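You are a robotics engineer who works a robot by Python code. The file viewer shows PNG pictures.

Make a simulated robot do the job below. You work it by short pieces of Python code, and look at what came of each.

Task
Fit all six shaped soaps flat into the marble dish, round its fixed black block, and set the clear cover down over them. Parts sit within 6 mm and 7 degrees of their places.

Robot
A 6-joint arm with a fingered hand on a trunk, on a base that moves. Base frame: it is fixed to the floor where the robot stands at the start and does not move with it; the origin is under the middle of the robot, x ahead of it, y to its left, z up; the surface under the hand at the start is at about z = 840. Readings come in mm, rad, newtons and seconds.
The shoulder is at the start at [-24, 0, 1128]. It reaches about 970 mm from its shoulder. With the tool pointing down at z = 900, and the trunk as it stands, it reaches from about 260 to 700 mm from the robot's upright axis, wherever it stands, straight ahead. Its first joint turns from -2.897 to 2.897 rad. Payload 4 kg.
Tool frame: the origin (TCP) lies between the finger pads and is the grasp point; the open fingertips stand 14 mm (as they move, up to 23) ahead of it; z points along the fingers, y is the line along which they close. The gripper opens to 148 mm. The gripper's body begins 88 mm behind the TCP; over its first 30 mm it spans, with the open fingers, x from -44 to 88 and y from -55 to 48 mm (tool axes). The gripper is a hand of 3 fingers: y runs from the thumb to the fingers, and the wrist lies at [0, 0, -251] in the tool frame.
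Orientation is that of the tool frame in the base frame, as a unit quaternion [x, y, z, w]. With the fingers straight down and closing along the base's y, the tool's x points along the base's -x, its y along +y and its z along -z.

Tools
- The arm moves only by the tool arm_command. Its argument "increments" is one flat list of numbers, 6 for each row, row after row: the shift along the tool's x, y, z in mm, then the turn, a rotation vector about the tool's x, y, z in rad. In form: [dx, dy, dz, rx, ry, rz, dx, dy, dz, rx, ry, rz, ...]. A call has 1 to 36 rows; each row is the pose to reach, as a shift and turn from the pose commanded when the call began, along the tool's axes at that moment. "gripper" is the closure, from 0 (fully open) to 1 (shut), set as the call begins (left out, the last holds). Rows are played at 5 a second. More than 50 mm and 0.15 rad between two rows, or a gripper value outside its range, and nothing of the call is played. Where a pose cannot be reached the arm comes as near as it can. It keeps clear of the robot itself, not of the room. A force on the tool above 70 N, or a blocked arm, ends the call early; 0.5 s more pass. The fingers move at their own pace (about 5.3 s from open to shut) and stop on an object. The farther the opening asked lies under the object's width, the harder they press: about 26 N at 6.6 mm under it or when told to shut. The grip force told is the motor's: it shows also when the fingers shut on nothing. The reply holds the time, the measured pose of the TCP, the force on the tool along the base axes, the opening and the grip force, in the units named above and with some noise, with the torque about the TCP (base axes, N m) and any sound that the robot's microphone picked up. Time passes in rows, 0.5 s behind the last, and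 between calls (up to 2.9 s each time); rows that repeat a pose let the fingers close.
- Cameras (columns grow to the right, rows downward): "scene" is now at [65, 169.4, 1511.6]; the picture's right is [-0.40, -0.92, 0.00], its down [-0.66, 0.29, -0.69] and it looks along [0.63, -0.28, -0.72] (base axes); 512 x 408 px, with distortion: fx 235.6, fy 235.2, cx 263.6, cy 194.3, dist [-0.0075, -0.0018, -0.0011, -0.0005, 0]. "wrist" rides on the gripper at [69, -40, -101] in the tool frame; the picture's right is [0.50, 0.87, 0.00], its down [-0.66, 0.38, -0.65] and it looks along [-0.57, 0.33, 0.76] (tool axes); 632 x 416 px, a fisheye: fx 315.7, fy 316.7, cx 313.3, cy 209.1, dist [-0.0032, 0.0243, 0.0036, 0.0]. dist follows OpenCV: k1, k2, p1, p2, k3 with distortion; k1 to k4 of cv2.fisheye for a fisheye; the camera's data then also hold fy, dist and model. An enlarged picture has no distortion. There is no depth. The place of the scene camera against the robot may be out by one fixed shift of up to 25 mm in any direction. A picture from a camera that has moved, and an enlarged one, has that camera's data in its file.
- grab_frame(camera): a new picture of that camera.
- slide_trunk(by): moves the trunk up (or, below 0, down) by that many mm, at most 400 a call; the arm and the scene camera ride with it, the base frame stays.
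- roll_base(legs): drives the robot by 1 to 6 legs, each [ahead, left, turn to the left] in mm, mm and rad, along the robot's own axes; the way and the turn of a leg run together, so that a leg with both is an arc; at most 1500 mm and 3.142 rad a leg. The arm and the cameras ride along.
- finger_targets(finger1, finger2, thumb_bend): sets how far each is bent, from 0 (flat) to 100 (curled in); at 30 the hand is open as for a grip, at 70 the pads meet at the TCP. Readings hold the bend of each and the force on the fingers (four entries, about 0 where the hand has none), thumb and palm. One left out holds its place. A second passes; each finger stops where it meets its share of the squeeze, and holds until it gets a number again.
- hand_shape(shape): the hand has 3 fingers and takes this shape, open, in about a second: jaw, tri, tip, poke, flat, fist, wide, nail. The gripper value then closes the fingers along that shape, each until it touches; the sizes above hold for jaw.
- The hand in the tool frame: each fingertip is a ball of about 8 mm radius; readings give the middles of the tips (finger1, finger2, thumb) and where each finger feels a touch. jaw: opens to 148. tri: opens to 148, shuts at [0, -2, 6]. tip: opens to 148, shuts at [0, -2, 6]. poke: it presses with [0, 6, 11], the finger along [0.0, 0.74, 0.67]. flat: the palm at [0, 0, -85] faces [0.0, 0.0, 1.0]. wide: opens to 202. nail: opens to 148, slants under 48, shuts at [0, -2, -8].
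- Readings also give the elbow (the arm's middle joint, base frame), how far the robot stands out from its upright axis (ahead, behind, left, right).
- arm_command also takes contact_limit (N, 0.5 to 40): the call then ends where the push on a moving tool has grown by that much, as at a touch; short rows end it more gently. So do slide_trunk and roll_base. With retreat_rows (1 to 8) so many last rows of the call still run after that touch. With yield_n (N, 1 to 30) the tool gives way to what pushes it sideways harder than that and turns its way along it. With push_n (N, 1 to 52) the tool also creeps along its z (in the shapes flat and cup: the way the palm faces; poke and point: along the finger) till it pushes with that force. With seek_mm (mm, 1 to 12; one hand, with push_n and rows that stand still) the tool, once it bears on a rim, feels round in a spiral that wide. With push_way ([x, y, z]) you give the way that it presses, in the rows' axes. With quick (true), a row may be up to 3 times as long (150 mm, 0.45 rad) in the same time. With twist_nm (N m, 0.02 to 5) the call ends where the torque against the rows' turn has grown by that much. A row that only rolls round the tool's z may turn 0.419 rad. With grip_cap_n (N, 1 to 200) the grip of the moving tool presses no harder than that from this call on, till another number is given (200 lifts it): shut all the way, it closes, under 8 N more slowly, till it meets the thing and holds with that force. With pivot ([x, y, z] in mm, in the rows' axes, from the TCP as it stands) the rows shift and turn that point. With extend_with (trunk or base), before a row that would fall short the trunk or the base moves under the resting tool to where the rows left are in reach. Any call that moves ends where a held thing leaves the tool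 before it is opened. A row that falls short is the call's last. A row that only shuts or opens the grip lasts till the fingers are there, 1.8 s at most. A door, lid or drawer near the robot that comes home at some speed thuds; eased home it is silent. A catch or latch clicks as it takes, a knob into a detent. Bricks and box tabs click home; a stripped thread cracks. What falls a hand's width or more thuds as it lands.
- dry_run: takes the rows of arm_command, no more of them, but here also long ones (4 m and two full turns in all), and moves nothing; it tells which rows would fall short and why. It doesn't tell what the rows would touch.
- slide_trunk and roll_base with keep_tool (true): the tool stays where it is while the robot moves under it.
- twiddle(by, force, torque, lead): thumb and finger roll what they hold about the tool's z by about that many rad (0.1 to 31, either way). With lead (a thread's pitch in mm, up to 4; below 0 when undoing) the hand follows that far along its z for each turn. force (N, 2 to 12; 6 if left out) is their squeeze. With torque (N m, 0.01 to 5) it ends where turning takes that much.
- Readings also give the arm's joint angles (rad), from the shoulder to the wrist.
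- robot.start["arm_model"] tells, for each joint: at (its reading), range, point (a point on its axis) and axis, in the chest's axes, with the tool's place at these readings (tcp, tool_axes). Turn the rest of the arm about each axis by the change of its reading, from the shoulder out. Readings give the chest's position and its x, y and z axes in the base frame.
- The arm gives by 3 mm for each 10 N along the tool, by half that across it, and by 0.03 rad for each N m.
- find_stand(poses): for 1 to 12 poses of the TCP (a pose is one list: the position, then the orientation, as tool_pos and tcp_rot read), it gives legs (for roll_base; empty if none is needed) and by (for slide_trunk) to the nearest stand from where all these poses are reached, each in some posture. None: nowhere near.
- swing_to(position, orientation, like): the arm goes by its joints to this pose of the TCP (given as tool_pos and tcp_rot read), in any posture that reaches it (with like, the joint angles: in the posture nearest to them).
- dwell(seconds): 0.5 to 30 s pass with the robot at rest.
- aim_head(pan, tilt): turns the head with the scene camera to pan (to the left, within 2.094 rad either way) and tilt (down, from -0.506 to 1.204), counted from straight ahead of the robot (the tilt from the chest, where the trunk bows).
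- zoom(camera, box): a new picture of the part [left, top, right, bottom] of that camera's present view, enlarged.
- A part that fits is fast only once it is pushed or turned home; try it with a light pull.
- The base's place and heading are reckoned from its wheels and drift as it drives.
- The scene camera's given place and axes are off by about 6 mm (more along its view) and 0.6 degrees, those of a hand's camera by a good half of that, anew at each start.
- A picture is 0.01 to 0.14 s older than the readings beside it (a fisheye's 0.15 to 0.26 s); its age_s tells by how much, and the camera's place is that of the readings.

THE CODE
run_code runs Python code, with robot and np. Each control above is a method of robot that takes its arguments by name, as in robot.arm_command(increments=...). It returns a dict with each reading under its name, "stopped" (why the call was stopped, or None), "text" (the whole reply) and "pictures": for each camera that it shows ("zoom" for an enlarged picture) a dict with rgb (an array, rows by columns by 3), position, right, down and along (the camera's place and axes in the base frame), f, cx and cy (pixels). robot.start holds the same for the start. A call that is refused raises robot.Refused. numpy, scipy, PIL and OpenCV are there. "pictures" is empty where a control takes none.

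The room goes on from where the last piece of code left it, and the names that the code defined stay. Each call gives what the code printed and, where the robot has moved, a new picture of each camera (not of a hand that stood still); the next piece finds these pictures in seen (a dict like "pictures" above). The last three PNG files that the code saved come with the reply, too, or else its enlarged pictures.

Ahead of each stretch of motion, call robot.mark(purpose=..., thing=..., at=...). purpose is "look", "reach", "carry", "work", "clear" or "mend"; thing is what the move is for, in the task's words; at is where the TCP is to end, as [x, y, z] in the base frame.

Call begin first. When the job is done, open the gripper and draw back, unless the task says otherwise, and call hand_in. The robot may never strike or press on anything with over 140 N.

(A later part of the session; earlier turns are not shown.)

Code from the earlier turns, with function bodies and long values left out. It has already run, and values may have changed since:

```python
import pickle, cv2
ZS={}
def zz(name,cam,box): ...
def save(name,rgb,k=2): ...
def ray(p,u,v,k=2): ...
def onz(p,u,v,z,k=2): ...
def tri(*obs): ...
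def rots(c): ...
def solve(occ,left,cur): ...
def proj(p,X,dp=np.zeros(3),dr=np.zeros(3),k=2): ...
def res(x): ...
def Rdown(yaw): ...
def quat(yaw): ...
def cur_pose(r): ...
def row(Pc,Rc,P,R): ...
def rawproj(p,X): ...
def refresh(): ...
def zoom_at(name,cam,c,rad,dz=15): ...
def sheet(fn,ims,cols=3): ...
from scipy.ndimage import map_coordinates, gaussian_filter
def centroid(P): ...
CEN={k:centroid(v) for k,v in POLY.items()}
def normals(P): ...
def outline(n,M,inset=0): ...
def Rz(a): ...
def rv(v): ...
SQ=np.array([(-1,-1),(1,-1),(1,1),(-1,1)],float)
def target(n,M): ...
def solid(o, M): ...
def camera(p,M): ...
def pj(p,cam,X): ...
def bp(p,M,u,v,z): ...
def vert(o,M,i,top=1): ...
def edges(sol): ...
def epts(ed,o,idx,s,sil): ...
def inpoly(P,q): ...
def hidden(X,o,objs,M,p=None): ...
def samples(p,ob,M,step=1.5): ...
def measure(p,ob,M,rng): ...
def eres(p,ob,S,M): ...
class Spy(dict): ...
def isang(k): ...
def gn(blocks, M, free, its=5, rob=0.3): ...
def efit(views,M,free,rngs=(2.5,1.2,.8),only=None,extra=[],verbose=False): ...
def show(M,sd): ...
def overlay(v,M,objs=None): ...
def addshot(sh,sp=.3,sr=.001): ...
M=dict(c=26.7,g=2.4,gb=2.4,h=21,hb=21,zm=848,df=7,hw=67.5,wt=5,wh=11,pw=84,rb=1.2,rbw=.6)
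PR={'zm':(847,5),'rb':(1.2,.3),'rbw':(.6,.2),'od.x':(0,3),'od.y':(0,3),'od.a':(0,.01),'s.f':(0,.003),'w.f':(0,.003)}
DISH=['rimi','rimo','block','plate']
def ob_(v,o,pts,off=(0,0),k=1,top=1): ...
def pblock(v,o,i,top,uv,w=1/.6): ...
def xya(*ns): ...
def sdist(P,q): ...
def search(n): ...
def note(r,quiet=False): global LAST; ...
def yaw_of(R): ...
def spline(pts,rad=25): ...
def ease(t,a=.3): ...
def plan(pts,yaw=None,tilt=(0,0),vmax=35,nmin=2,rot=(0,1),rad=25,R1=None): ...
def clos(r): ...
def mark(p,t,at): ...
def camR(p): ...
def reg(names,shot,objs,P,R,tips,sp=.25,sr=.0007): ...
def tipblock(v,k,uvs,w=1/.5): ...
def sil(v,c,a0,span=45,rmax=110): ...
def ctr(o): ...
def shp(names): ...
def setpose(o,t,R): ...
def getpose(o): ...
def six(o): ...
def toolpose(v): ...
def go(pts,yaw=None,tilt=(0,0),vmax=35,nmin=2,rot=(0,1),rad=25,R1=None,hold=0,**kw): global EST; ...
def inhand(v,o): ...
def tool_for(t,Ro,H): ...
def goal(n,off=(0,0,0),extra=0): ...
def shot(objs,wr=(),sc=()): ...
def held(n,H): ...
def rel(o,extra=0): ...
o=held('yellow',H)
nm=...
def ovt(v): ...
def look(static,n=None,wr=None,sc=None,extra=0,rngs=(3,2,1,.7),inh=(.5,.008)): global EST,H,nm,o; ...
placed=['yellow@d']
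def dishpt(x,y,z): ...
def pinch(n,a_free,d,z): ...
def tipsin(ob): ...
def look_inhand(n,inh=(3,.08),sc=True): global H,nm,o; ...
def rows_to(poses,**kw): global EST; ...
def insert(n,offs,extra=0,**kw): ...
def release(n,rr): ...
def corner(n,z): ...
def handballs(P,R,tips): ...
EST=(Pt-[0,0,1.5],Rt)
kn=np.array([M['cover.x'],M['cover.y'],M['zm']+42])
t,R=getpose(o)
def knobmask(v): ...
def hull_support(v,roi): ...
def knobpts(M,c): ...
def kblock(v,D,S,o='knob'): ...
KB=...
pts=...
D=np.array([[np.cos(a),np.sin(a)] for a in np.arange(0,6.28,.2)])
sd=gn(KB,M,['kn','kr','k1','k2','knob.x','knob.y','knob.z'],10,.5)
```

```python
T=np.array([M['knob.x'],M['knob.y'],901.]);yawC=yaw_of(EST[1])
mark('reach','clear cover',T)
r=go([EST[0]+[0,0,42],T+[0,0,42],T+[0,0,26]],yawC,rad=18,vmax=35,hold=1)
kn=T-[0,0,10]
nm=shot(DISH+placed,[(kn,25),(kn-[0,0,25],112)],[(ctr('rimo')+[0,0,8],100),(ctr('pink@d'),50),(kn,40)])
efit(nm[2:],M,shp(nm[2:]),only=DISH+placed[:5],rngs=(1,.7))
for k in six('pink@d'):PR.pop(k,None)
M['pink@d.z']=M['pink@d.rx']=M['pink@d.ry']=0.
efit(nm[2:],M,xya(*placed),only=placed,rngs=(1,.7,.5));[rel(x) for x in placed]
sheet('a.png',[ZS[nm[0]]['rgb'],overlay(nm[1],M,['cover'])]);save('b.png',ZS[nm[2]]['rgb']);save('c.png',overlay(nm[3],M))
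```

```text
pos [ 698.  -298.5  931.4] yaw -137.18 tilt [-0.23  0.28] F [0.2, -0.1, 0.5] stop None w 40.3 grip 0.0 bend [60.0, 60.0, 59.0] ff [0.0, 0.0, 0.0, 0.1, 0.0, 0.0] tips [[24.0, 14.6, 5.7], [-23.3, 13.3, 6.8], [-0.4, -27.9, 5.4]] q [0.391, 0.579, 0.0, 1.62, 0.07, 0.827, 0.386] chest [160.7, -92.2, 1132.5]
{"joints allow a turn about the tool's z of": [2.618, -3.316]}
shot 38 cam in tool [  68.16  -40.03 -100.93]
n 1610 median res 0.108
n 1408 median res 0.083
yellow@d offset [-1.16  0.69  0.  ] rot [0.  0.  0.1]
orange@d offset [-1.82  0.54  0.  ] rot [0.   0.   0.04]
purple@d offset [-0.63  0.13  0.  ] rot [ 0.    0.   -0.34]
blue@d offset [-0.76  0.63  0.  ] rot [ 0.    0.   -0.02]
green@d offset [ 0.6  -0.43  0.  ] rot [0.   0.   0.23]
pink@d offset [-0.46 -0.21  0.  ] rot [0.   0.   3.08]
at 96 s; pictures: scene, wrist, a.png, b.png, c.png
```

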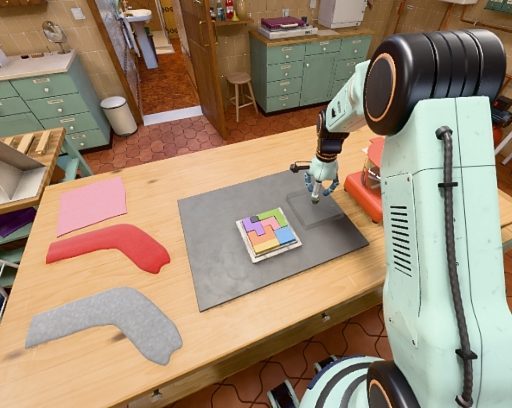

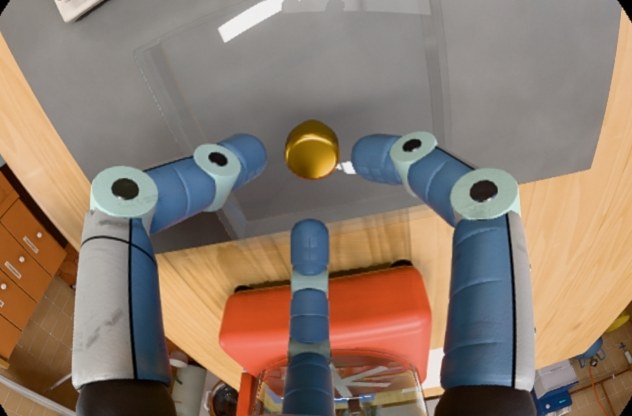

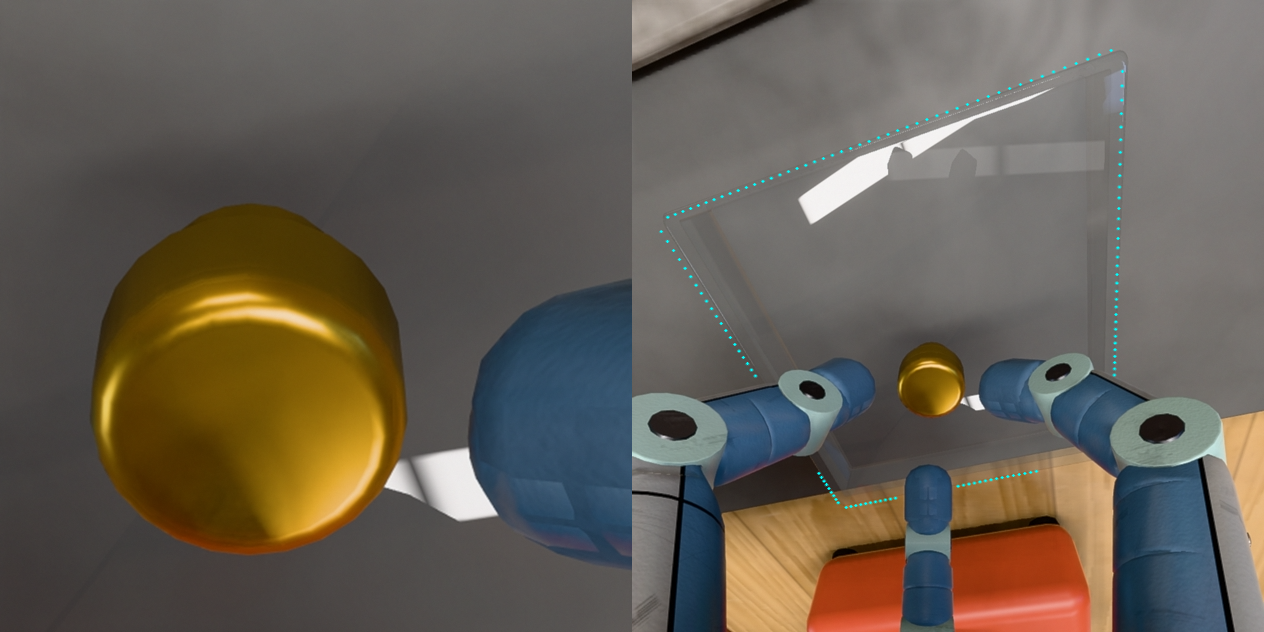

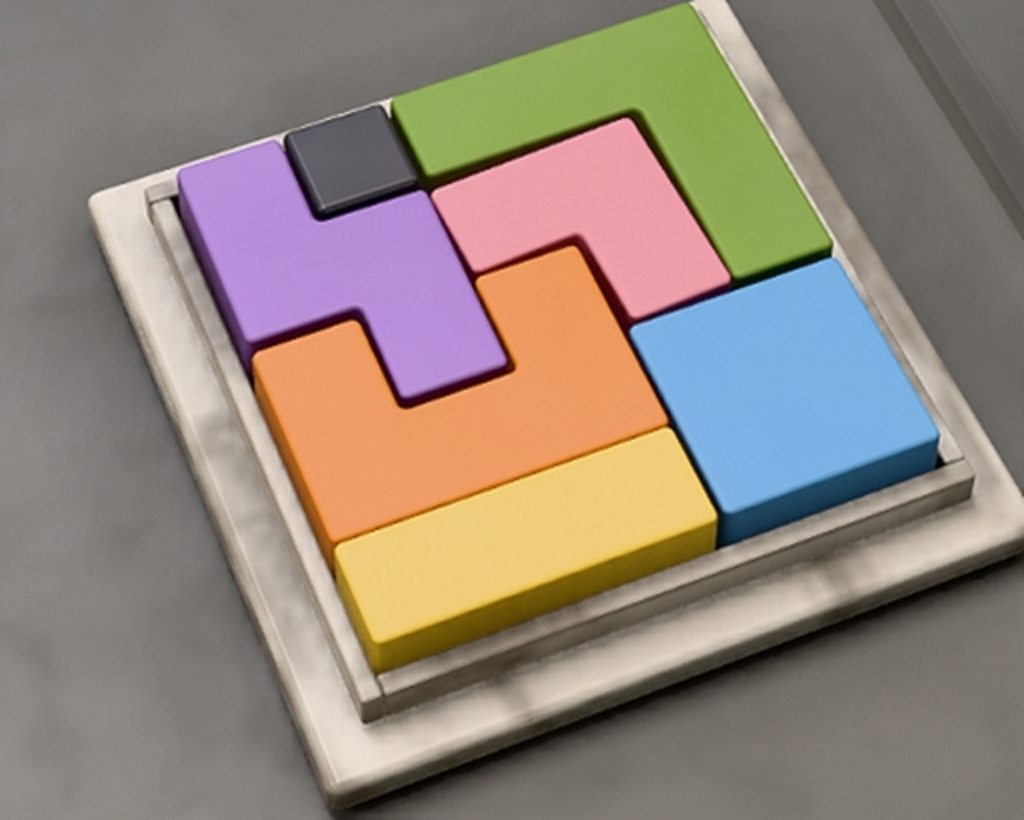

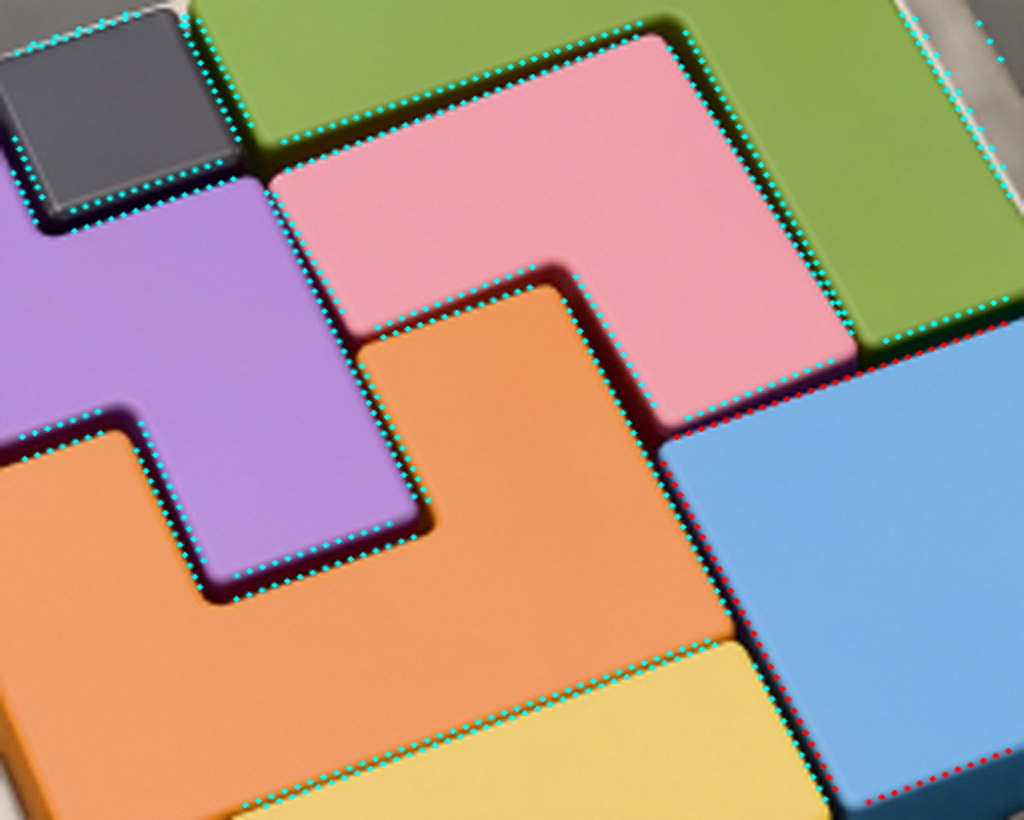

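```python
pts=np.array([(91,410),(99,330),(112,293),(150,250),(200,217),(250,204),(295,213),(350,245),(385,283),(399,318),(407,400),(398,460),(370,507),(330,538),(285,552),(235,553),(185,540),(135,505),(103,462)],float)
kb=kblock(nm[0],D,(pts@D.T).max(0));ws=ZS[nm[0]]['shot']
for a,x in zip('xyz',(.15,0,.3)):M[ws+'.r'+a]=np.radians(x)
sd=gn([kb],M,[ws+'.'+a for a in 'xyz'],6,.5);Pt,Rt=toolpose(nm[0]);print(Pt,Pt-EST[0],np.abs(kb[0](M)).mean());EST=(Pt,Rt)
assert np.linalg.norm(Pt-T-[0,0,26])<6
mark('reach','clear cover',T)
r=go([T+[0,0,15],T],yawC,nmin=6,rad=8,contact_limit=5)
nm=shot(DISH+placed,[(kn,25),(kn-[0,0,25],112)],[(kn,45),(kn-[0,0,25],125)])
sheet('a.png',[ovt(nm[0]),overlay(nm[1],M,['cover']),ovt(nm[2]),overlay(nm[3],M,['cover'])],2);PRE=list(nm)
```

```text
[ 701.75 -299.36  927.22] [-0.84 -0.86  0.22] 0.15284399645466912
pos [ 699.6 -299.6  903.8] yaw -136.72 tilt [-0.13 -0.3 ] F [0.1, -0.7, 0.8] stop None w 40.3 grip 0.0 bend [60.0, 60.0, 59.0] ff [0.1, 0.0, 0.0, 0.0, 0.0, 0.0] tips [[24.0, 14.6, 5.7], [-23.3, 13.3, 6.8], [-0.4, -27.9, 5.4]] q [0.386, 0.623, 0.0, 1.634, 0.059, 0.764, 0.387] chest [160.8, -92.3, 1132.5]
{"joints allow a turn about the tool's z of": [2.618, -3.316]}
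shot 39 cam in tool [  67.91  -41.51 -100.45]
at 98 s; pictures: scene, wrist, a.png
```

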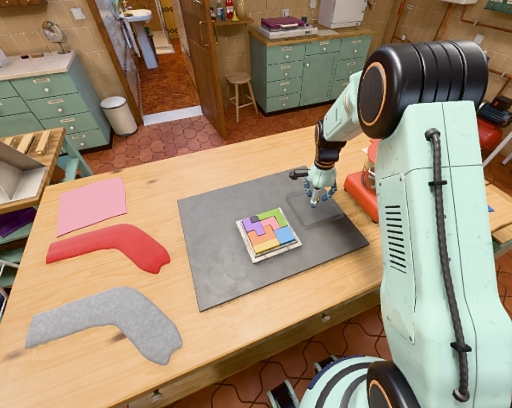

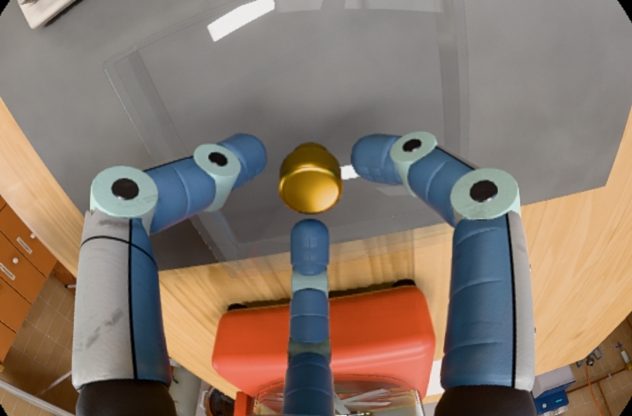

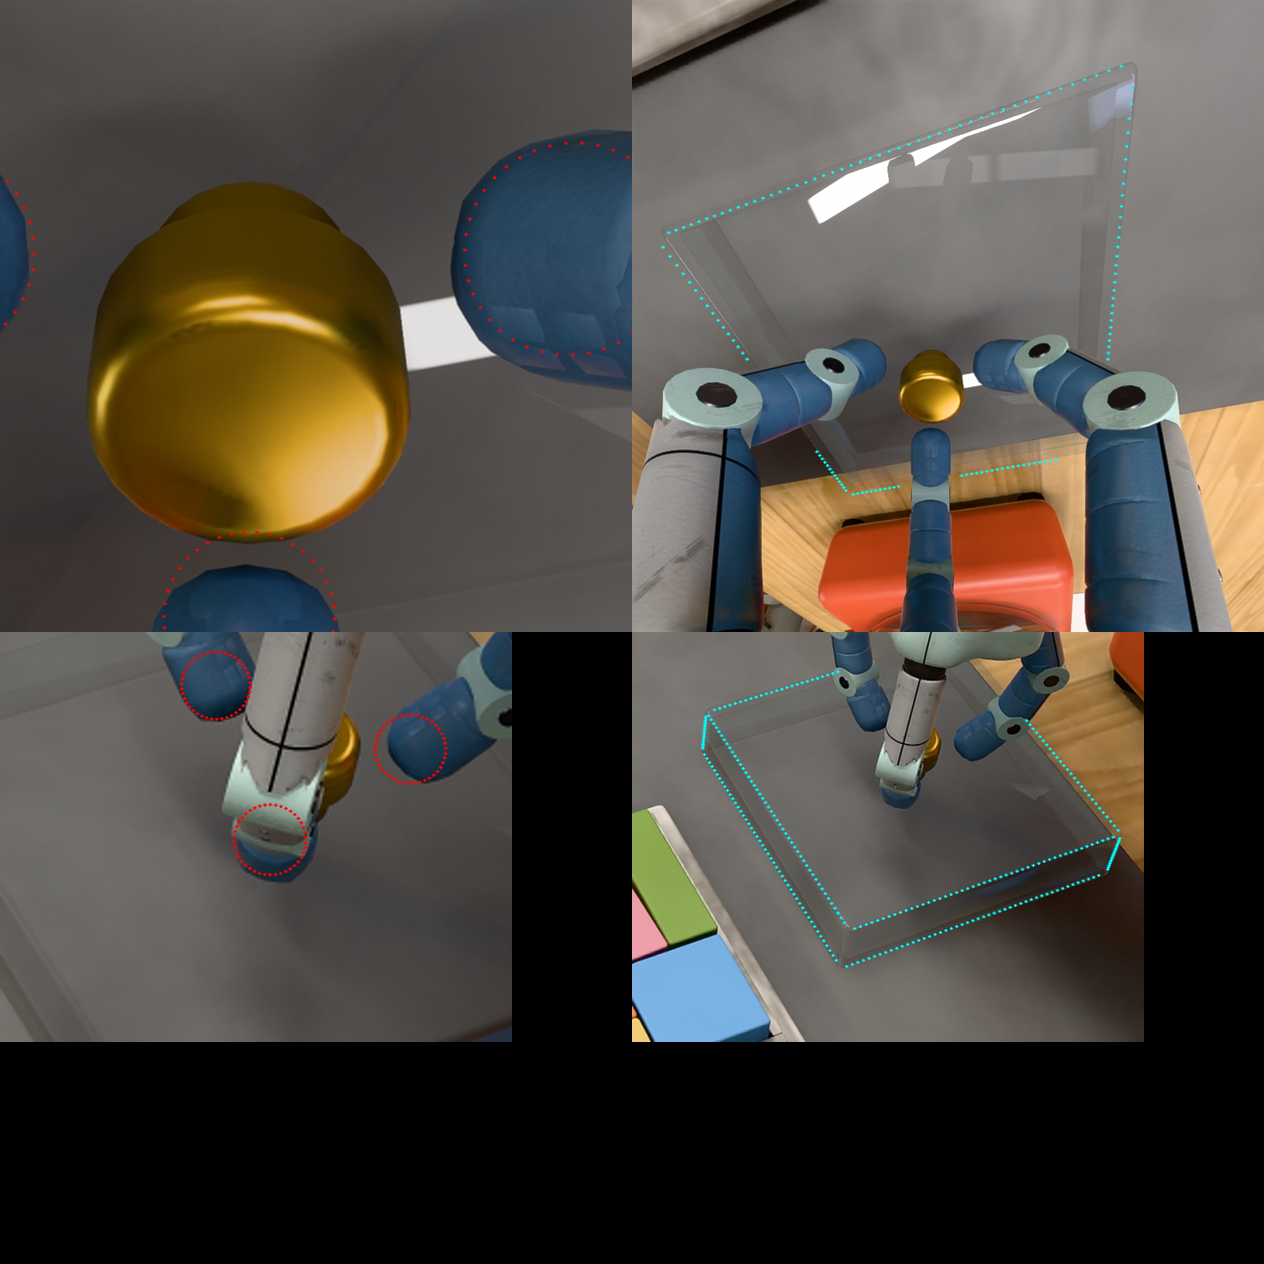

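```python
pts=np.array([(87,400),(97,310),(112,272),(162,222),(185,199),(215,186),(250,182),(290,187),(320,203),(385,268),(400,308),(411,400),(403,450),(375,495),(335,524),(290,540),(240,544),(190,535),(140,508),(100,460)],float)
kb=kblock(nm[0],D,(pts@D.T).max(0));ws=ZS[nm[0]]['shot']
for a,x in zip('xyz',(.15,0,.3)):M[ws+'.r'+a]=np.radians(x)
sd=gn([kb],M,[ws+'.'+a for a in 'xyz'],6,.5);Pt,Rt=toolpose(nm[0]);print(Pt,np.abs(kb[0](M)).mean());EST=(Pt,Rt)
r=note(robot.arm_command(increments=[0]*6,gripper=clos(15),grip_cap_n=16))
def corners(ob,z=15):
    t,R=getpose(ob);return [t+R@[a*70,b*70,z] for a,b in SQ]
cs=corners('cover')
nm=shot(DISH+placed,[(kn,25),(kn-[0,0,25],112),(cs[3],28),(cs[2],28),(cs[1],35),(cs[0],35)],[(kn-[0,0,25],125),(cs[3],40),(cs[2],40),(cs[0],40)])
def enh(im):
    f=im.astype(float);b=gaussian_filter(f,(12,12,0));return np.clip(b*.6+50+(gaussian_filter(f,(.8,.8,0))-b)*5,0,255).astype(np.uint8)
def ove(v,objs):
    p=ZS[v];im=enh(p['rgb'])
    for ob in objs:
        for u in samples(p,ob,M,3)['uv']:cv2.circle(im,(int(u[0]*16),int(u[1]*16)),16,(255,0,0),-1,cv2.LINE_AA,4)
    return im
sheet('a.png',[ove(v,['cover']) for v in nm[:6]]);sheet('b.png',[ove(v,['cover']) for v in nm[6:]],2)
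```

```text
[ 701.9  -300.48  901.14] 0.1281099155680252
pos [ 698.1 -298.5  904.9] yaw -136.72 tilt [-0.13 -0.3 ] F [-0.5, -0.4, 0.0] stop None w 24.1 grip 11.3 bend [65.0, 65.0, 64.0] ff [8.5, 7.6, 0.0, 0.0, 8.8, 0.0] tips [[16.1, 8.7, 5.0], [-15.3, 9.2, 4.1], [-0.3, -18.6, 6.4]] q [0.386, 0.623, 0.0, 1.635, 0.059, 0.761, 0.387] chest [160.8, -92.3, 1132.5]
{'mean force': [-0.23, -0.08, 0.31], 'touch': [[11.8, 6.0, 4.7], [-10.6, 4.4, 5.5], [0.1, -13.0, 5.6]], "joints allow a turn about the tool's z of": [2.618, -3.316]}
shot 40 cam in tool [  68.2   -38.9  -100.04]
at 99 s; pictures: scene, wrist, a.png, b.png
```

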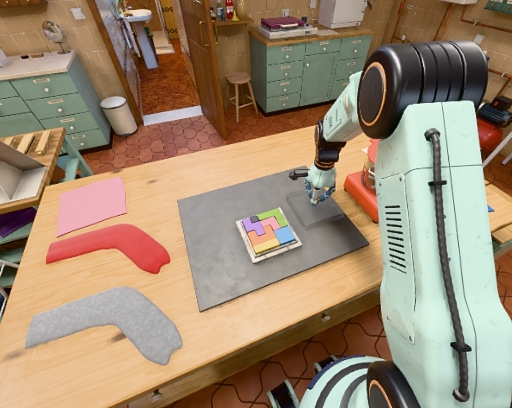

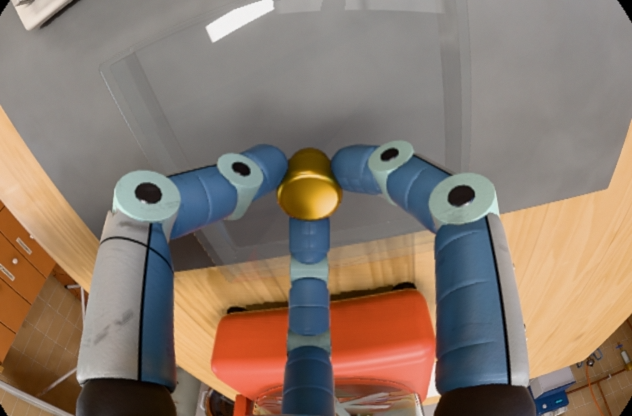

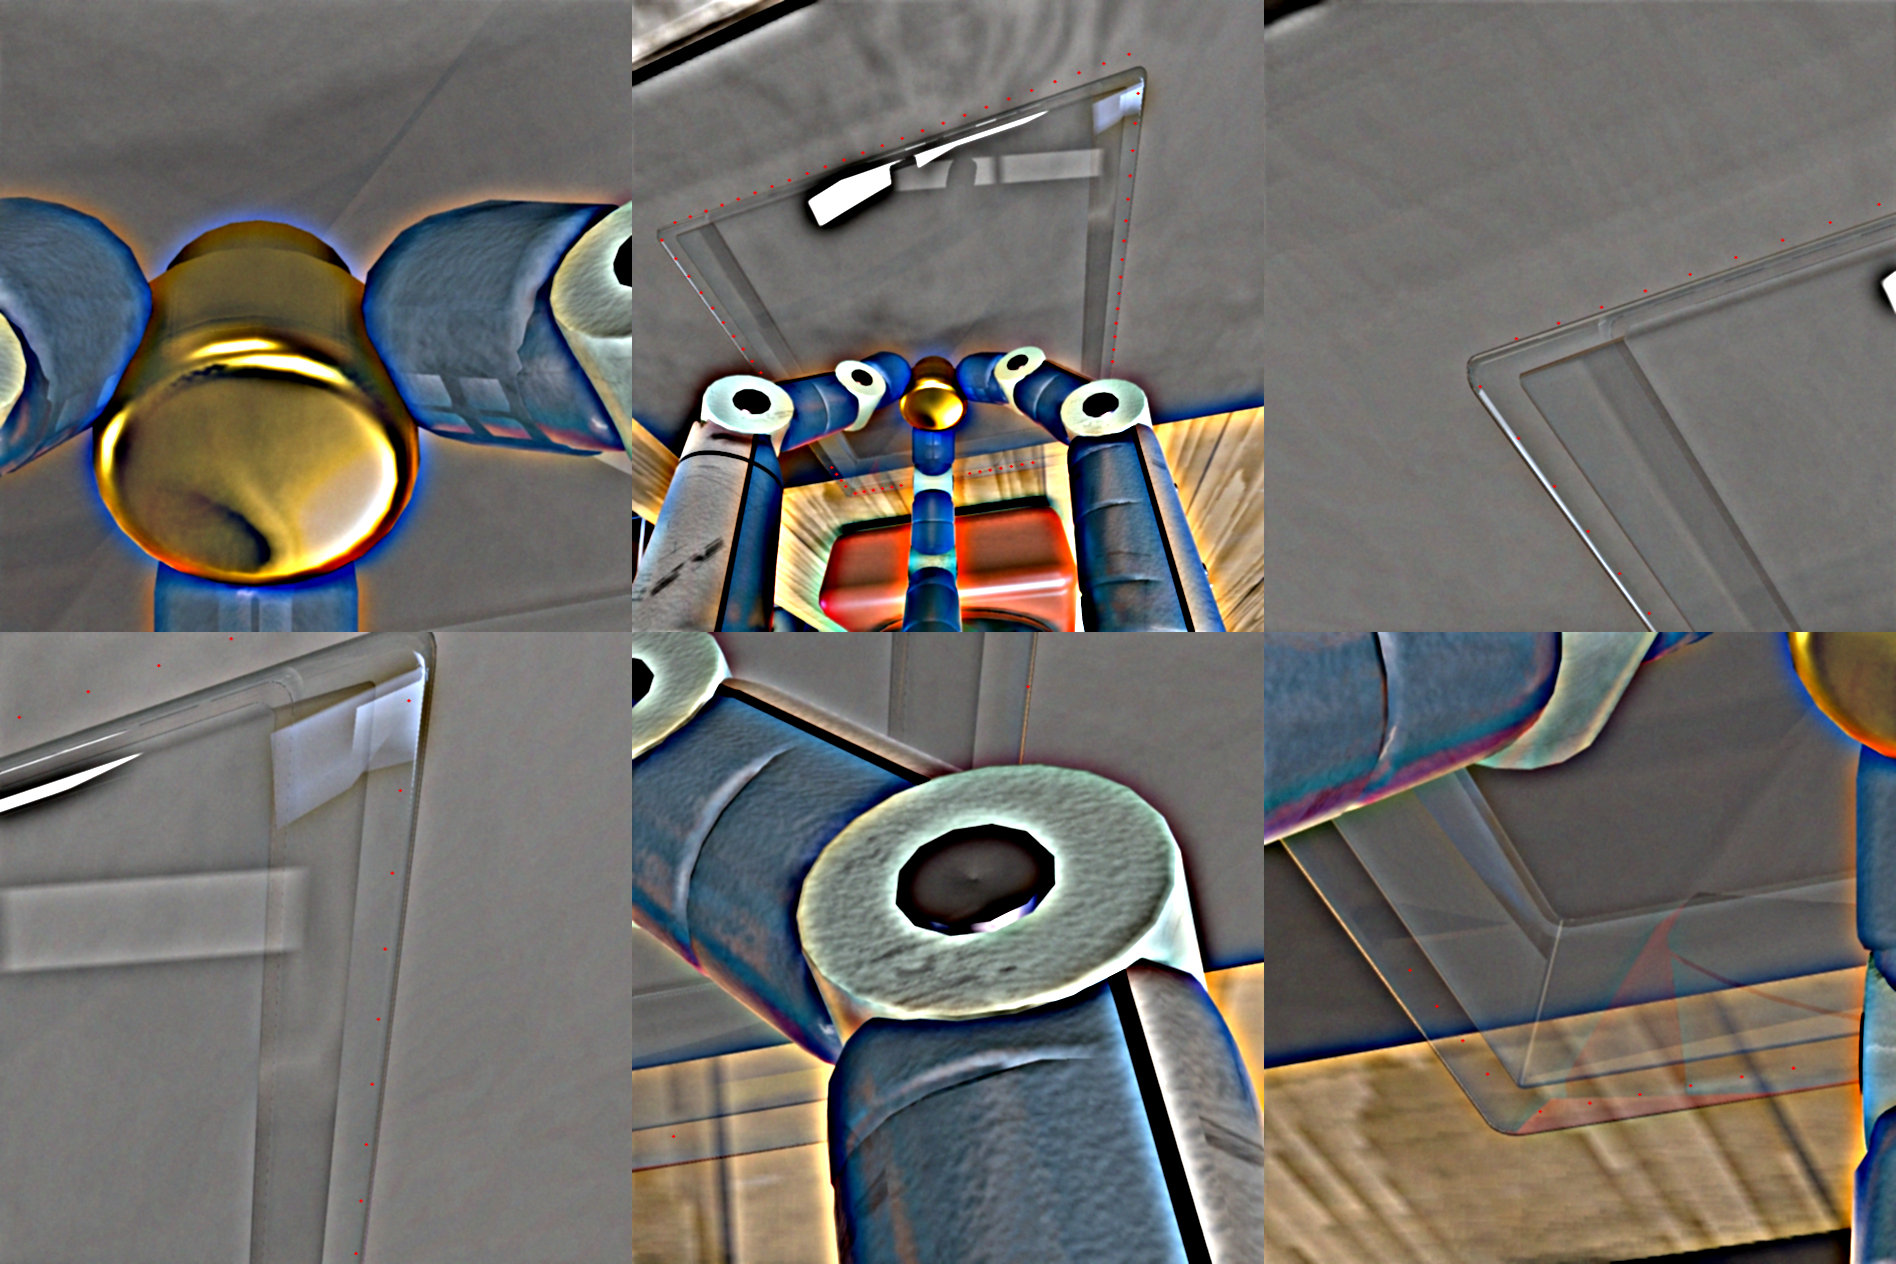

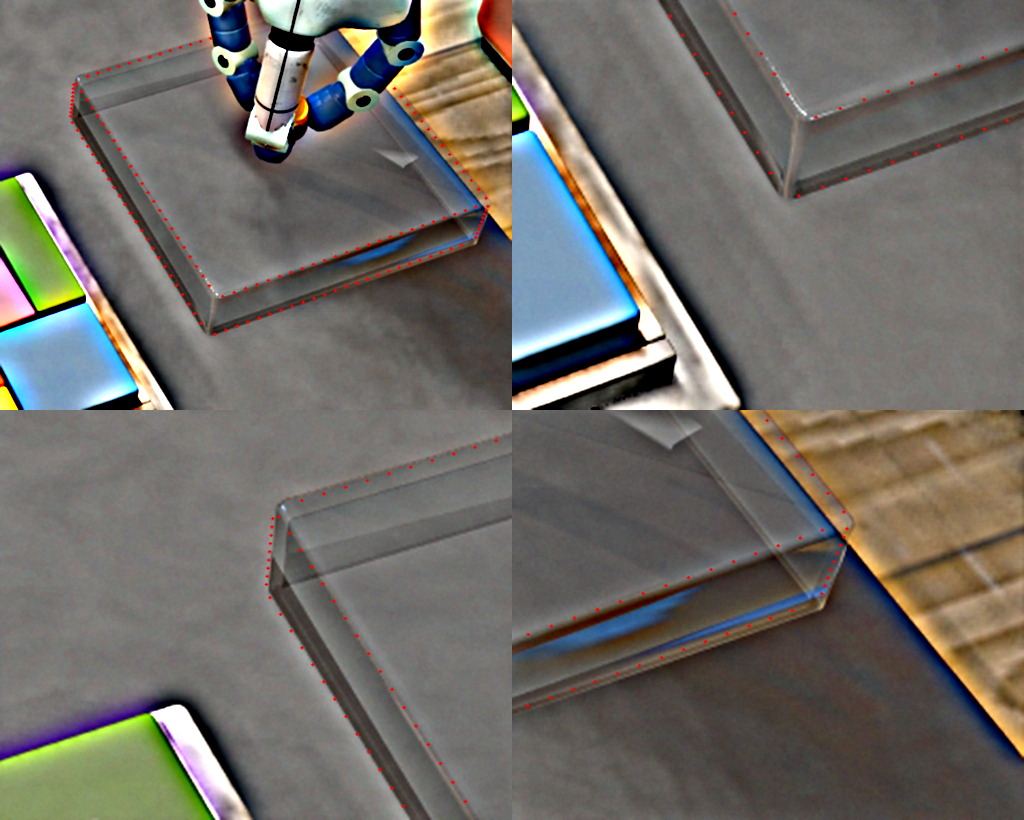

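```python
def lblock(v,ob,e,kind,uvs,off=(0,0),w=3):
    uvs=np.array(uvs,float)-off
    def fn(M):
        p=ZS[v];o_,Rc,f=camera(p,M);P,h,R,t,_=solid(ob,M)
        hw,z,rb={'ot':(M['cw']-1,M['ch']-1,1),'ob':(M['cw']-.3,.3,.3),'ib':(M['ci'],0,0),'it':(M['ci'],M['chi'],0)}[kind]
        A=t+R@np.r_[SQ[e]*hw,z];B=t+R@np.r_[SQ[(e+1)%4]*hw,z];u=(B-A)/np.linalg.norm(B-A)
        d=np.c_[(uvs-[p['cx'],p['cy']])/f,np.ones(len(uvs))]@Rc.T;m=np.cross(d,u);m/=np.linalg.norm(m,axis=1)[:,None]
        nb=R@np.r_[normals(SQ)[e],1 if kind=='ot' else -1 if kind=='ob' else 0];m*=np.sign(m@nb)[:,None]
        return m@(o_-A)-rb
    return fn,w
M.update({'ci':72.,'chi':26.})
def cover_obs(ob):
    a,b,c,d=CV[2:6];oa,ob_2,oc,od=(1264,0),(0,632),(632,632),(1264,632)
    return [lblock(a,ob,2,'ot',[(1480,352),(1600,312),(1890,213)],oa),lblock(a,ob,3,'ot',[(1478,393),(1560,507),(1646,630)],oa),
    lblock(b,ob,2,'ot',[(0,772),(200,697),(370,633)],ob_2),lblock(b,ob,1,'ot',[(432,700),(405,950),(370,1255)],ob_2),
    lblock(c,ob,1,'ot',[(1037,635),(1024,760)],oc),lblock(c,ob,0,'ot',[(635,1170),(825,1141)],oc),
    lblock(d,ob,3,'ot',[(1281,840),(1485,1118)],od),lblock(d,ob,0,'ot',[(1530,1134),(1855,1083)],od),
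    lblock(a,ob,3,'ib',[(1630,342),(1795,630)],oa),lblock(b,ob,1,'ib',[(270,720),(251,1255)],ob_2),lblock(c,ob,1,'ib',[(892,635),(888,735)],oc),
    lblock(d,ob,3,'ib',[(1470,772),(1560,920)],od),lblock(d,ob,0,'ib',[(1570,920),(1850,873)],od),
    lblock(a,ob,3,'it',[(1520,380),(1692,630)],oa),lblock(b,ob,1,'it',[(375,700),(323,1255)],ob_2),lblock(d,ob,3,'it',[(1335,822),(1518,1083)],od),lblock(d,ob,0,'it',[(1530,1085),(1855,1035)],od)]
CV=list(nm)
efit(nm[6:],M,shp(nm[6:]),only=DISH+placed,rngs=(1,.7))
bl=cover_obs('cover')+[lblock(nm[7],'cover',2,'ob',[(658,0),(783,195)],(512,0)),lblock(nm[7],'cover',3,'ob',[(800,197),(1022,122)],(512,0)),
 lblock(nm[8],'cover',2,'ob',[(272,600),(402,815)],(0,410)),lblock(nm[8],'cover',1,'ot',[(290,497),(505,433)],(0,410)),
 lblock(nm[9],'cover',3,'ob',[(515,713),(815,612)],(512,410)),lblock(nm[9],'cover',0,'ot',[(768,412),(850,512)],(512,410))]
fr=xya('cover')+['cw','ch','ci','chi']+shp(nm[:1])
gn(bl,M,fr,5,5);sd=gn(bl,M,fr,6,.4);show(M,sd);print(np.concatenate([f(M) for f,w in bl]))
EST=toolpose(nm[0]);H=inhand(nm[0],'cover');print(EST[0],H[0]);CEN['cover']=np.array([2.5,2.5])
assert np.abs(H[0][:2]).max()<4
T,RT=tool_for(*goal('cover',(0,0,30)),H)
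mark('carry','clear cover',T)
r=go([EST[0]+[0,0,60],T+[0,0,18],T],R1=RT,rot=(.15,.92),rad=18,vmax=25,hold=1)
def cover_look():
    global nm,o,EST
    o=held('cover',H);cs=corners(o);t,R=getpose(o)
    nm=shot(DISH+placed,[(t+[0,0,42],25),(ctr('rimo'),115),(cs[3],30),(cs[2],30),(cs[1],35),(cs[0],35)],[(ctr('rimo')+[0,0,20],125),(cs[3],40),(cs[2],40),(cs[0],40)])
    sd=efit(nm,M,shp(nm),rngs=(4,3,2,1,.7),only=DISH+placed);show(M,{k:v for k,v in sd.items() if k[0]=='w'})
    Pt,Rt=toolpose(nm[0]);print('true-expected',Pt-EST[0]);EST=(Pt,Rt);setpose(o,Pt+Rt@H[0],Rt@H[1]);rel(o)
    def ov2(v):
        im=(overlay(v,M)*.5+enh(ZS[v]['rgb'])*.5).astype(np.uint8)
        for u in samples(ZS[v],o,M,3)['uv']:cv2.circle(im,(int(u[0]*16),int(u[1]*16)),18,(255,0,0),-1,cv2.LINE_AA,4)
        return im
    sheet('a.png',[ov2(v) for v in nm[:6]]);sheet('b.png',[ov2(v) for v in nm[6:]],2)
cover_look()
```

```text
n 516 median res 0.107
cover.x 702.35(0.30); cover.y -299.33(0.31); cover.a -2.22(0.13); cw 75.93(0.27); ch 29.91(0.62); ci 72.68(0.23); chi 25.28(0.31); w40.rx 0.12(0.12); w40.ry -0.06(0.17); w40.rz 0.29(0.15); w40.x 4.40(0.70); w40.y 2.79(0.42); w40.z -4.69(0.49)
[ 0.14  0.08  0.14 -0.13  0.01  0.46 -0.87 -0.37  0.04 -0.07  0.2   0.42 -0.24 -0.07 -0.08  0.04 -0.02 -0.06 -0.01  0.02 -0.41  1.16 -0.36  0.21  0.01  0.06
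 -0.04  0.02 -0.07  0.27  0.01  0.29 -0.04 -0.08  0.   -0.09 -0.18  0.12 -0.26 -1.05 -0.09  0.3   0.29  0.91 -0.07  0.07 -0.58  0.03 -0.02  0.  ]
[ 702.77 -298.67  900.4 ] [-0.63 -0.07 51.08]
pos [ 662.4 -102.   945.8] yaw -135.95 tilt [-0.08 -0.4 ] F [0.6, 0.2, -1.6] stop None w 25.6 grip 16.5 bend [65.0, 66.0, 63.0] ff [13.0, 10.8, 0.0, 0.0, 13.9, 0.0] tips [[16.1, 8.7, 5.0], [-14.8, 7.9, 4.1], [-0.3, -18.6, 6.4]] q [0.012, 0.391, 0.0, 1.913, -0.007, 0.709, 0.789] chest [160.9, -92.2, 1132.5]
{'touch': [[11.4, 5.7, 4.6], [-10.7, 4.8, 4.3], [-0.2, -13.3, 5.1]], "joints allow a turn about the tool's z of": [2.094, -3.665]}
shot 41 cam in tool [  68.81  -40.27 -101.28]
n 2698 median res 0.129
w41.rx 0.20(0.08); w41.ry -0.03(0.08); w41.rz 0.35(0.04); w41.x 4.03(0.27); w41.y 2.39(0.26); w41.z -3.97(0.12)
true-expected [-0.53  0.7   0.5 ]
cover@h41 offset [-0.68  0.91 30.5 ] rot [0.25 0.15 0.25]
at 103 s; pictures: scene, wrist, a.png, b.png
```

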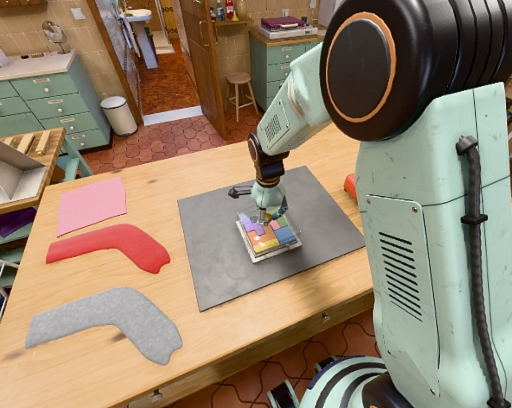

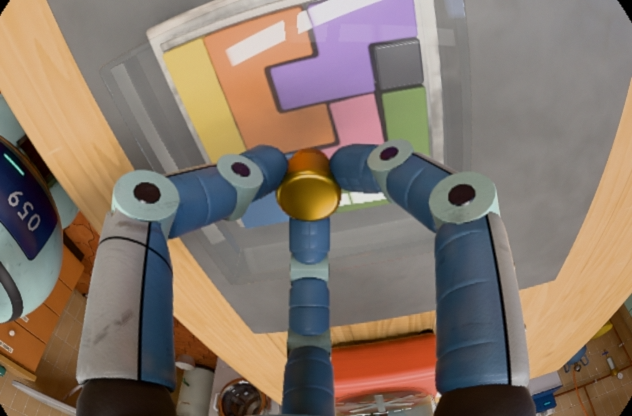

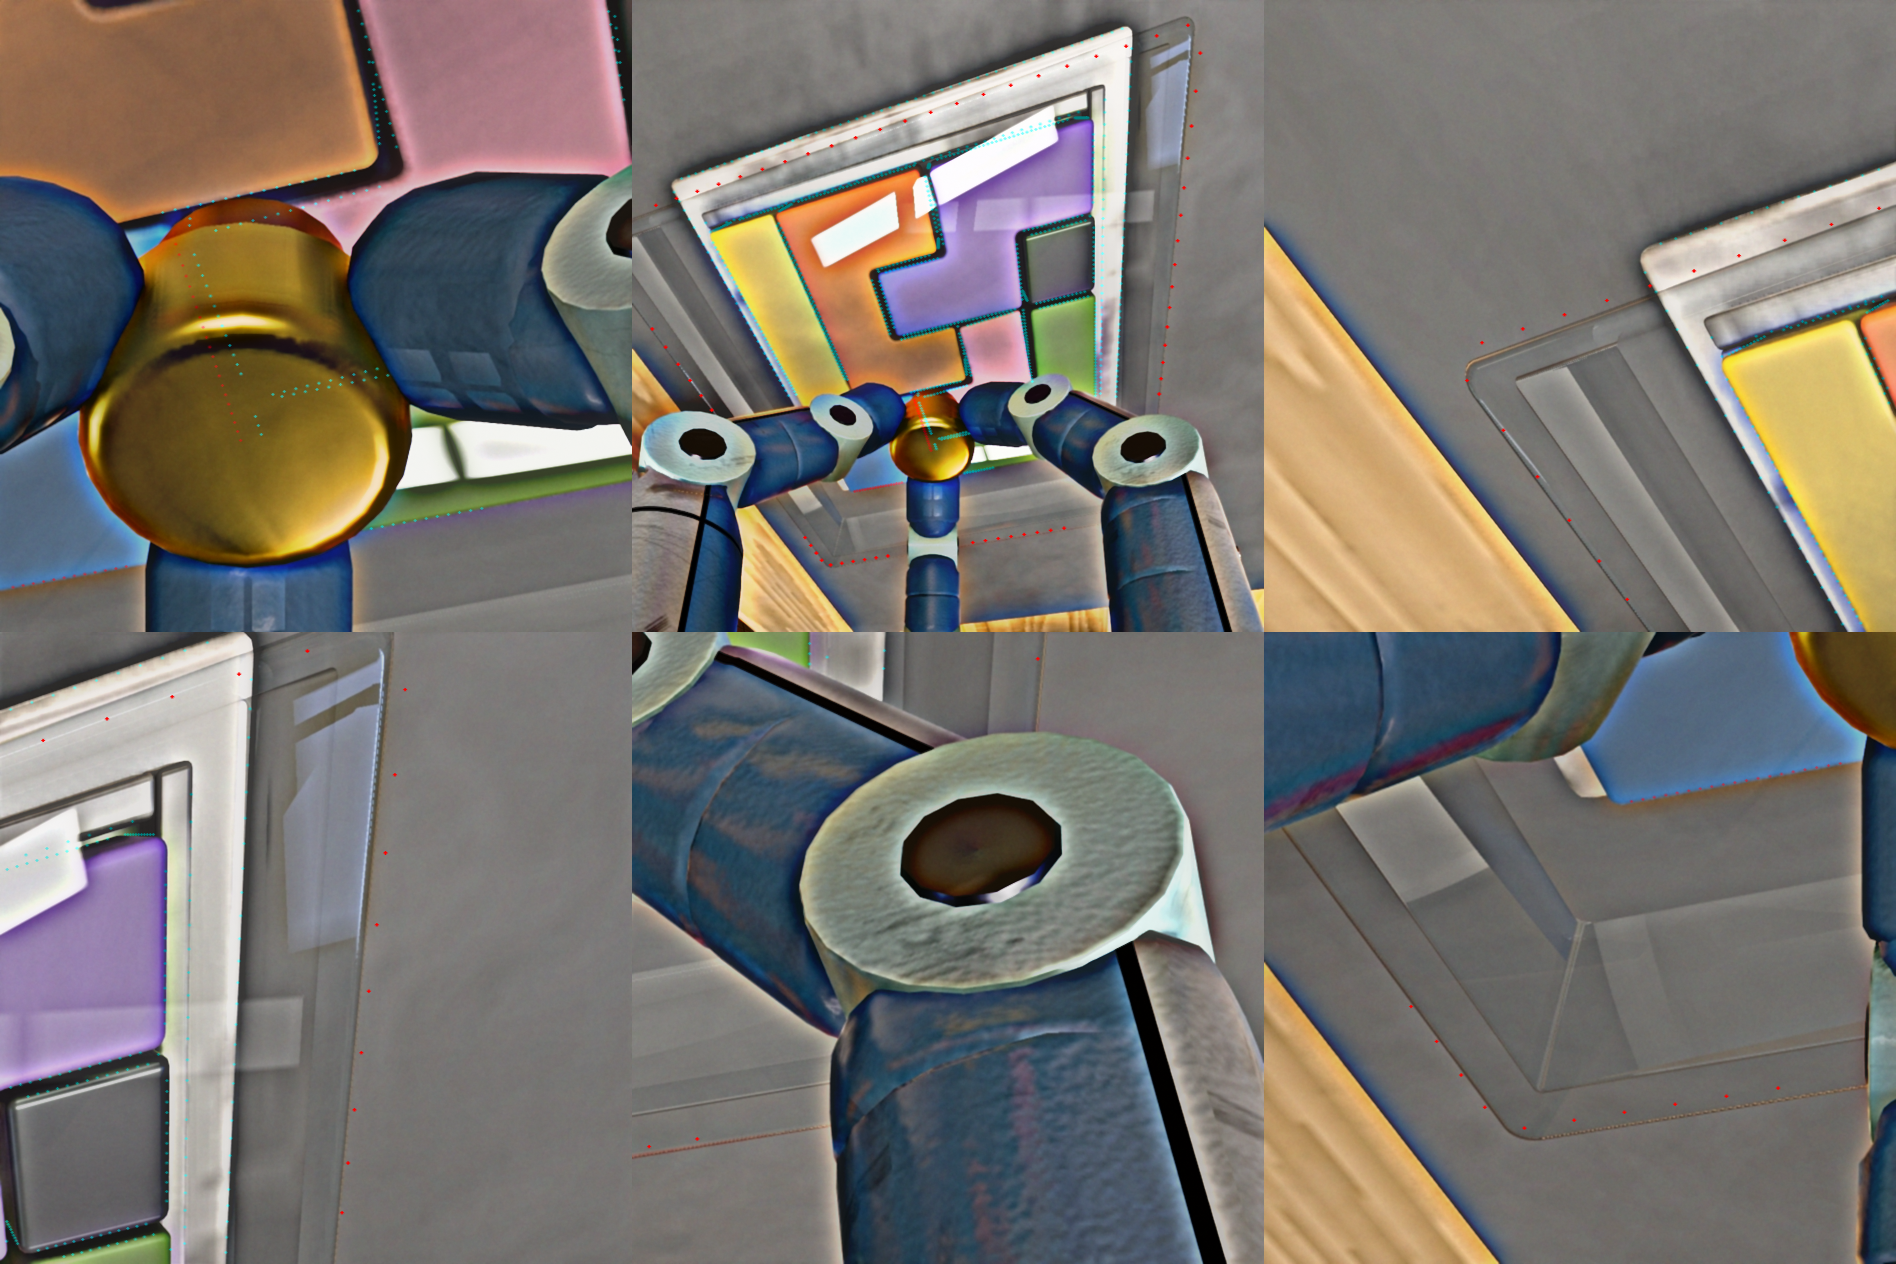

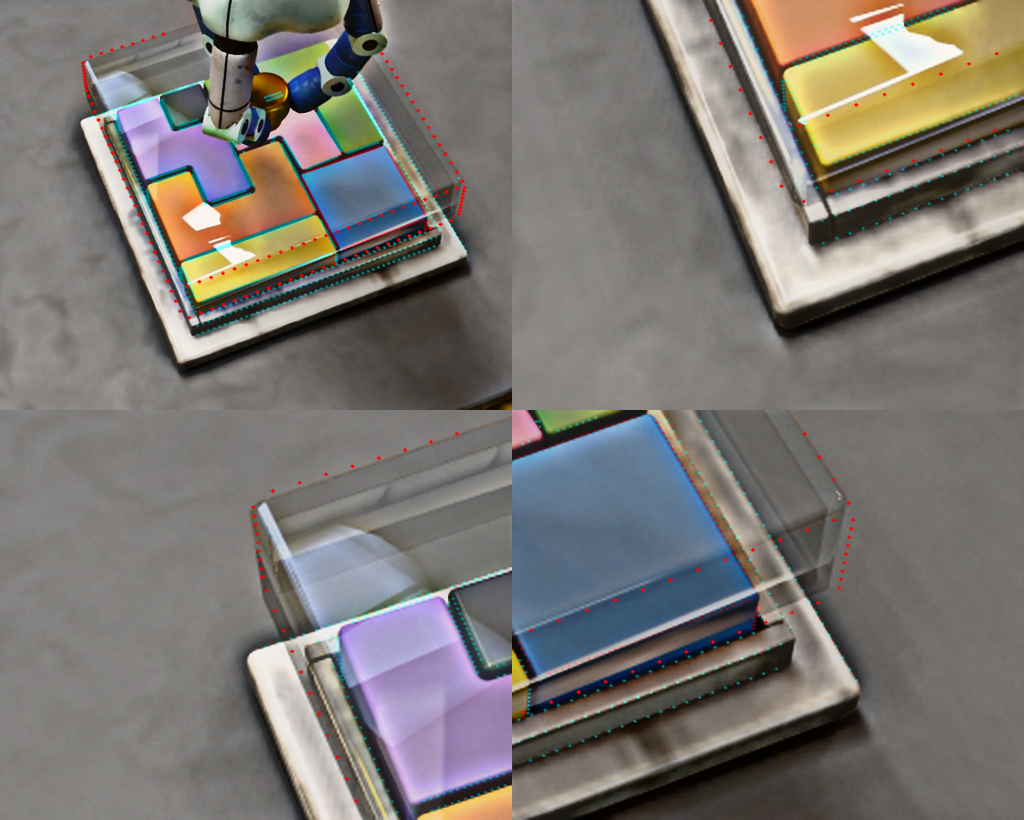

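```python
oa,ob2,oc,od=(1264,0),(0,632),(632,632),(1264,632);a,b,c,d=nm[2:6]
bl=[lblock(a,o,2,'ot',[(1478,359),(1560,330),(1640,302)],oa),lblock(a,o,3,'ot',[(1540,482),(1642,625)],oa),lblock(a,o,3,'it',[(1518,382),(1686,630)],oa),lblock(a,o,3,'ib',[(1620,348),(1785,630)],oa,1),
lblock(b,o,1,'ot',[(394,650),(372,900),(337,1245)],ob2),lblock(nm[1],o,2,'ot',[(1140,32),(1180,18)],(632,0)),
lblock(c,o,1,'ot',[(1046,635),(1036,728)],oc),lblock(c,o,0,'ot',[(635,1157),(828,1126)],oc),lblock(c,o,1,'it',[(992,635),(988,728)],oc),lblock(c,o,1,'ib',[(906,635),(904,725)],oc),lblock(c,o,0,'it',[(635,1114),(828,1083)],oc),
lblock(d,o,3,'ot',[(1284,828),(1400,985),(1503,1125)],od),lblock(d,o,0,'ot',[(1550,1138),(1860,1086)],od),lblock(d,o,3,'it',[(1338,808),(1538,1088)],od),lblock(d,o,0,'it',[(1548,1090),(1858,1038)],od),lblock(d,o,3,'ib',[(1478,762),(1583,918)],od),lblock(d,o,0,'ib',[(1595,920),(1858,875)],od),
lblock(nm[8],o,1,'ot',[(270,499),(505,418)],(0,410)),lblock(nm[8],o,2,'ob',[(264,595),(283,635)],(0,410)),lblock(nm[9],o,0,'ot',[(792,412),(847,492)],(512,410)),lblock(nm[9],o,3,'ob',[(765,610),(828,588)],(512,410))]
gn(bl,M,six(o),5,5);sd=gn(bl,M,six(o),6,.4);show(M,sd);print(np.concatenate([f(M) for f,w in bl]));dd,ww=rel(o)
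H=inhand(nm[0],o);print(H[0])
assert np.abs(dd[:2]).max()<3 and np.abs(ww).max()<3
T,RT=tool_for(*goal('cover',(0,0,13)),H);mark('carry','clear cover',T)
r=go([T+[0,0,9],T],R1=RT,nmin=5,rad=4,rot=(0,.6),contact_limit=3)
cover_look()
```

```text
cover@h41.x 665.98(0.11); cover@h41.y -101.57(0.12); cover@h41.z 42.79(0.15); cover@h41.a -0.06(0.08); cover@h41.rx -0.62(0.13); cover@h41.ry -0.43(0.16)
[ 0.04 -0.06 -0.17 -0.03  0.41 -0.19  0.64  0.04  1.65  0.11  0.25 -0.01  0.15  0.05 -0.14 -0.26 -0.    0.   -0.2  -0.01  0.23  0.23 -0.05  0.08  0.03  0.05
  0.11  0.09 -0.14  0.02 -0.18  0.04 -0.02  0.19 -0.6  -0.27  0.12 -0.47 -0.16 -0.19 -0.37 -1.13 -0.68 -1.08 -0.49]
cover@h41 offset [-0.48  0.43 30.88] rot [-0.61 -0.44  1.34]
[-0.84  0.41 50.71]
pos [ 663.6 -102.9  928.1] yaw -137.29 tilt [-0.38  0.34] F [0.2, -0.5, -1.2] stop None w 25.6 grip 16.2 bend [65.0, 66.0, 63.0] ff [12.8, 10.6, 0.0, 0.0, 13.9, 0.0] tips [[16.1, 8.7, 5.0], [-14.8, 7.9, 4.1], [-0.3, -18.6, 6.4]] q [0.021, 0.428, 0.0, 1.913, 0.012, 0.679, 0.791] chest [161.0, -92.3, 1132.5]
{'touch': [[11.5, 5.3, 4.7], [-11.3, 5.4, 4.4], [0.2, -13.0, 4.7]], "joints allow a turn about the tool's z of": [2.094, -3.665]}
shot 42 cam in tool [ 68.59 -40.93 -99.8 ]
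n 2510 median res 0.127
w42.rx 0.16(0.07); w42.ry 0.04(0.08); w42.rz 0.40(0.04); w42.x 4.54(0.25); w42.y 2.70(0.21); w42.z -0.85(0.11)
true-expected [-0.25  0.51  2.11]
cover@h42 offset [-0.26  0.45 15.11] rot [-0.06 -0.   -0.18]
at 104 s; pictures: scene, wrist, a.png, b.png
```

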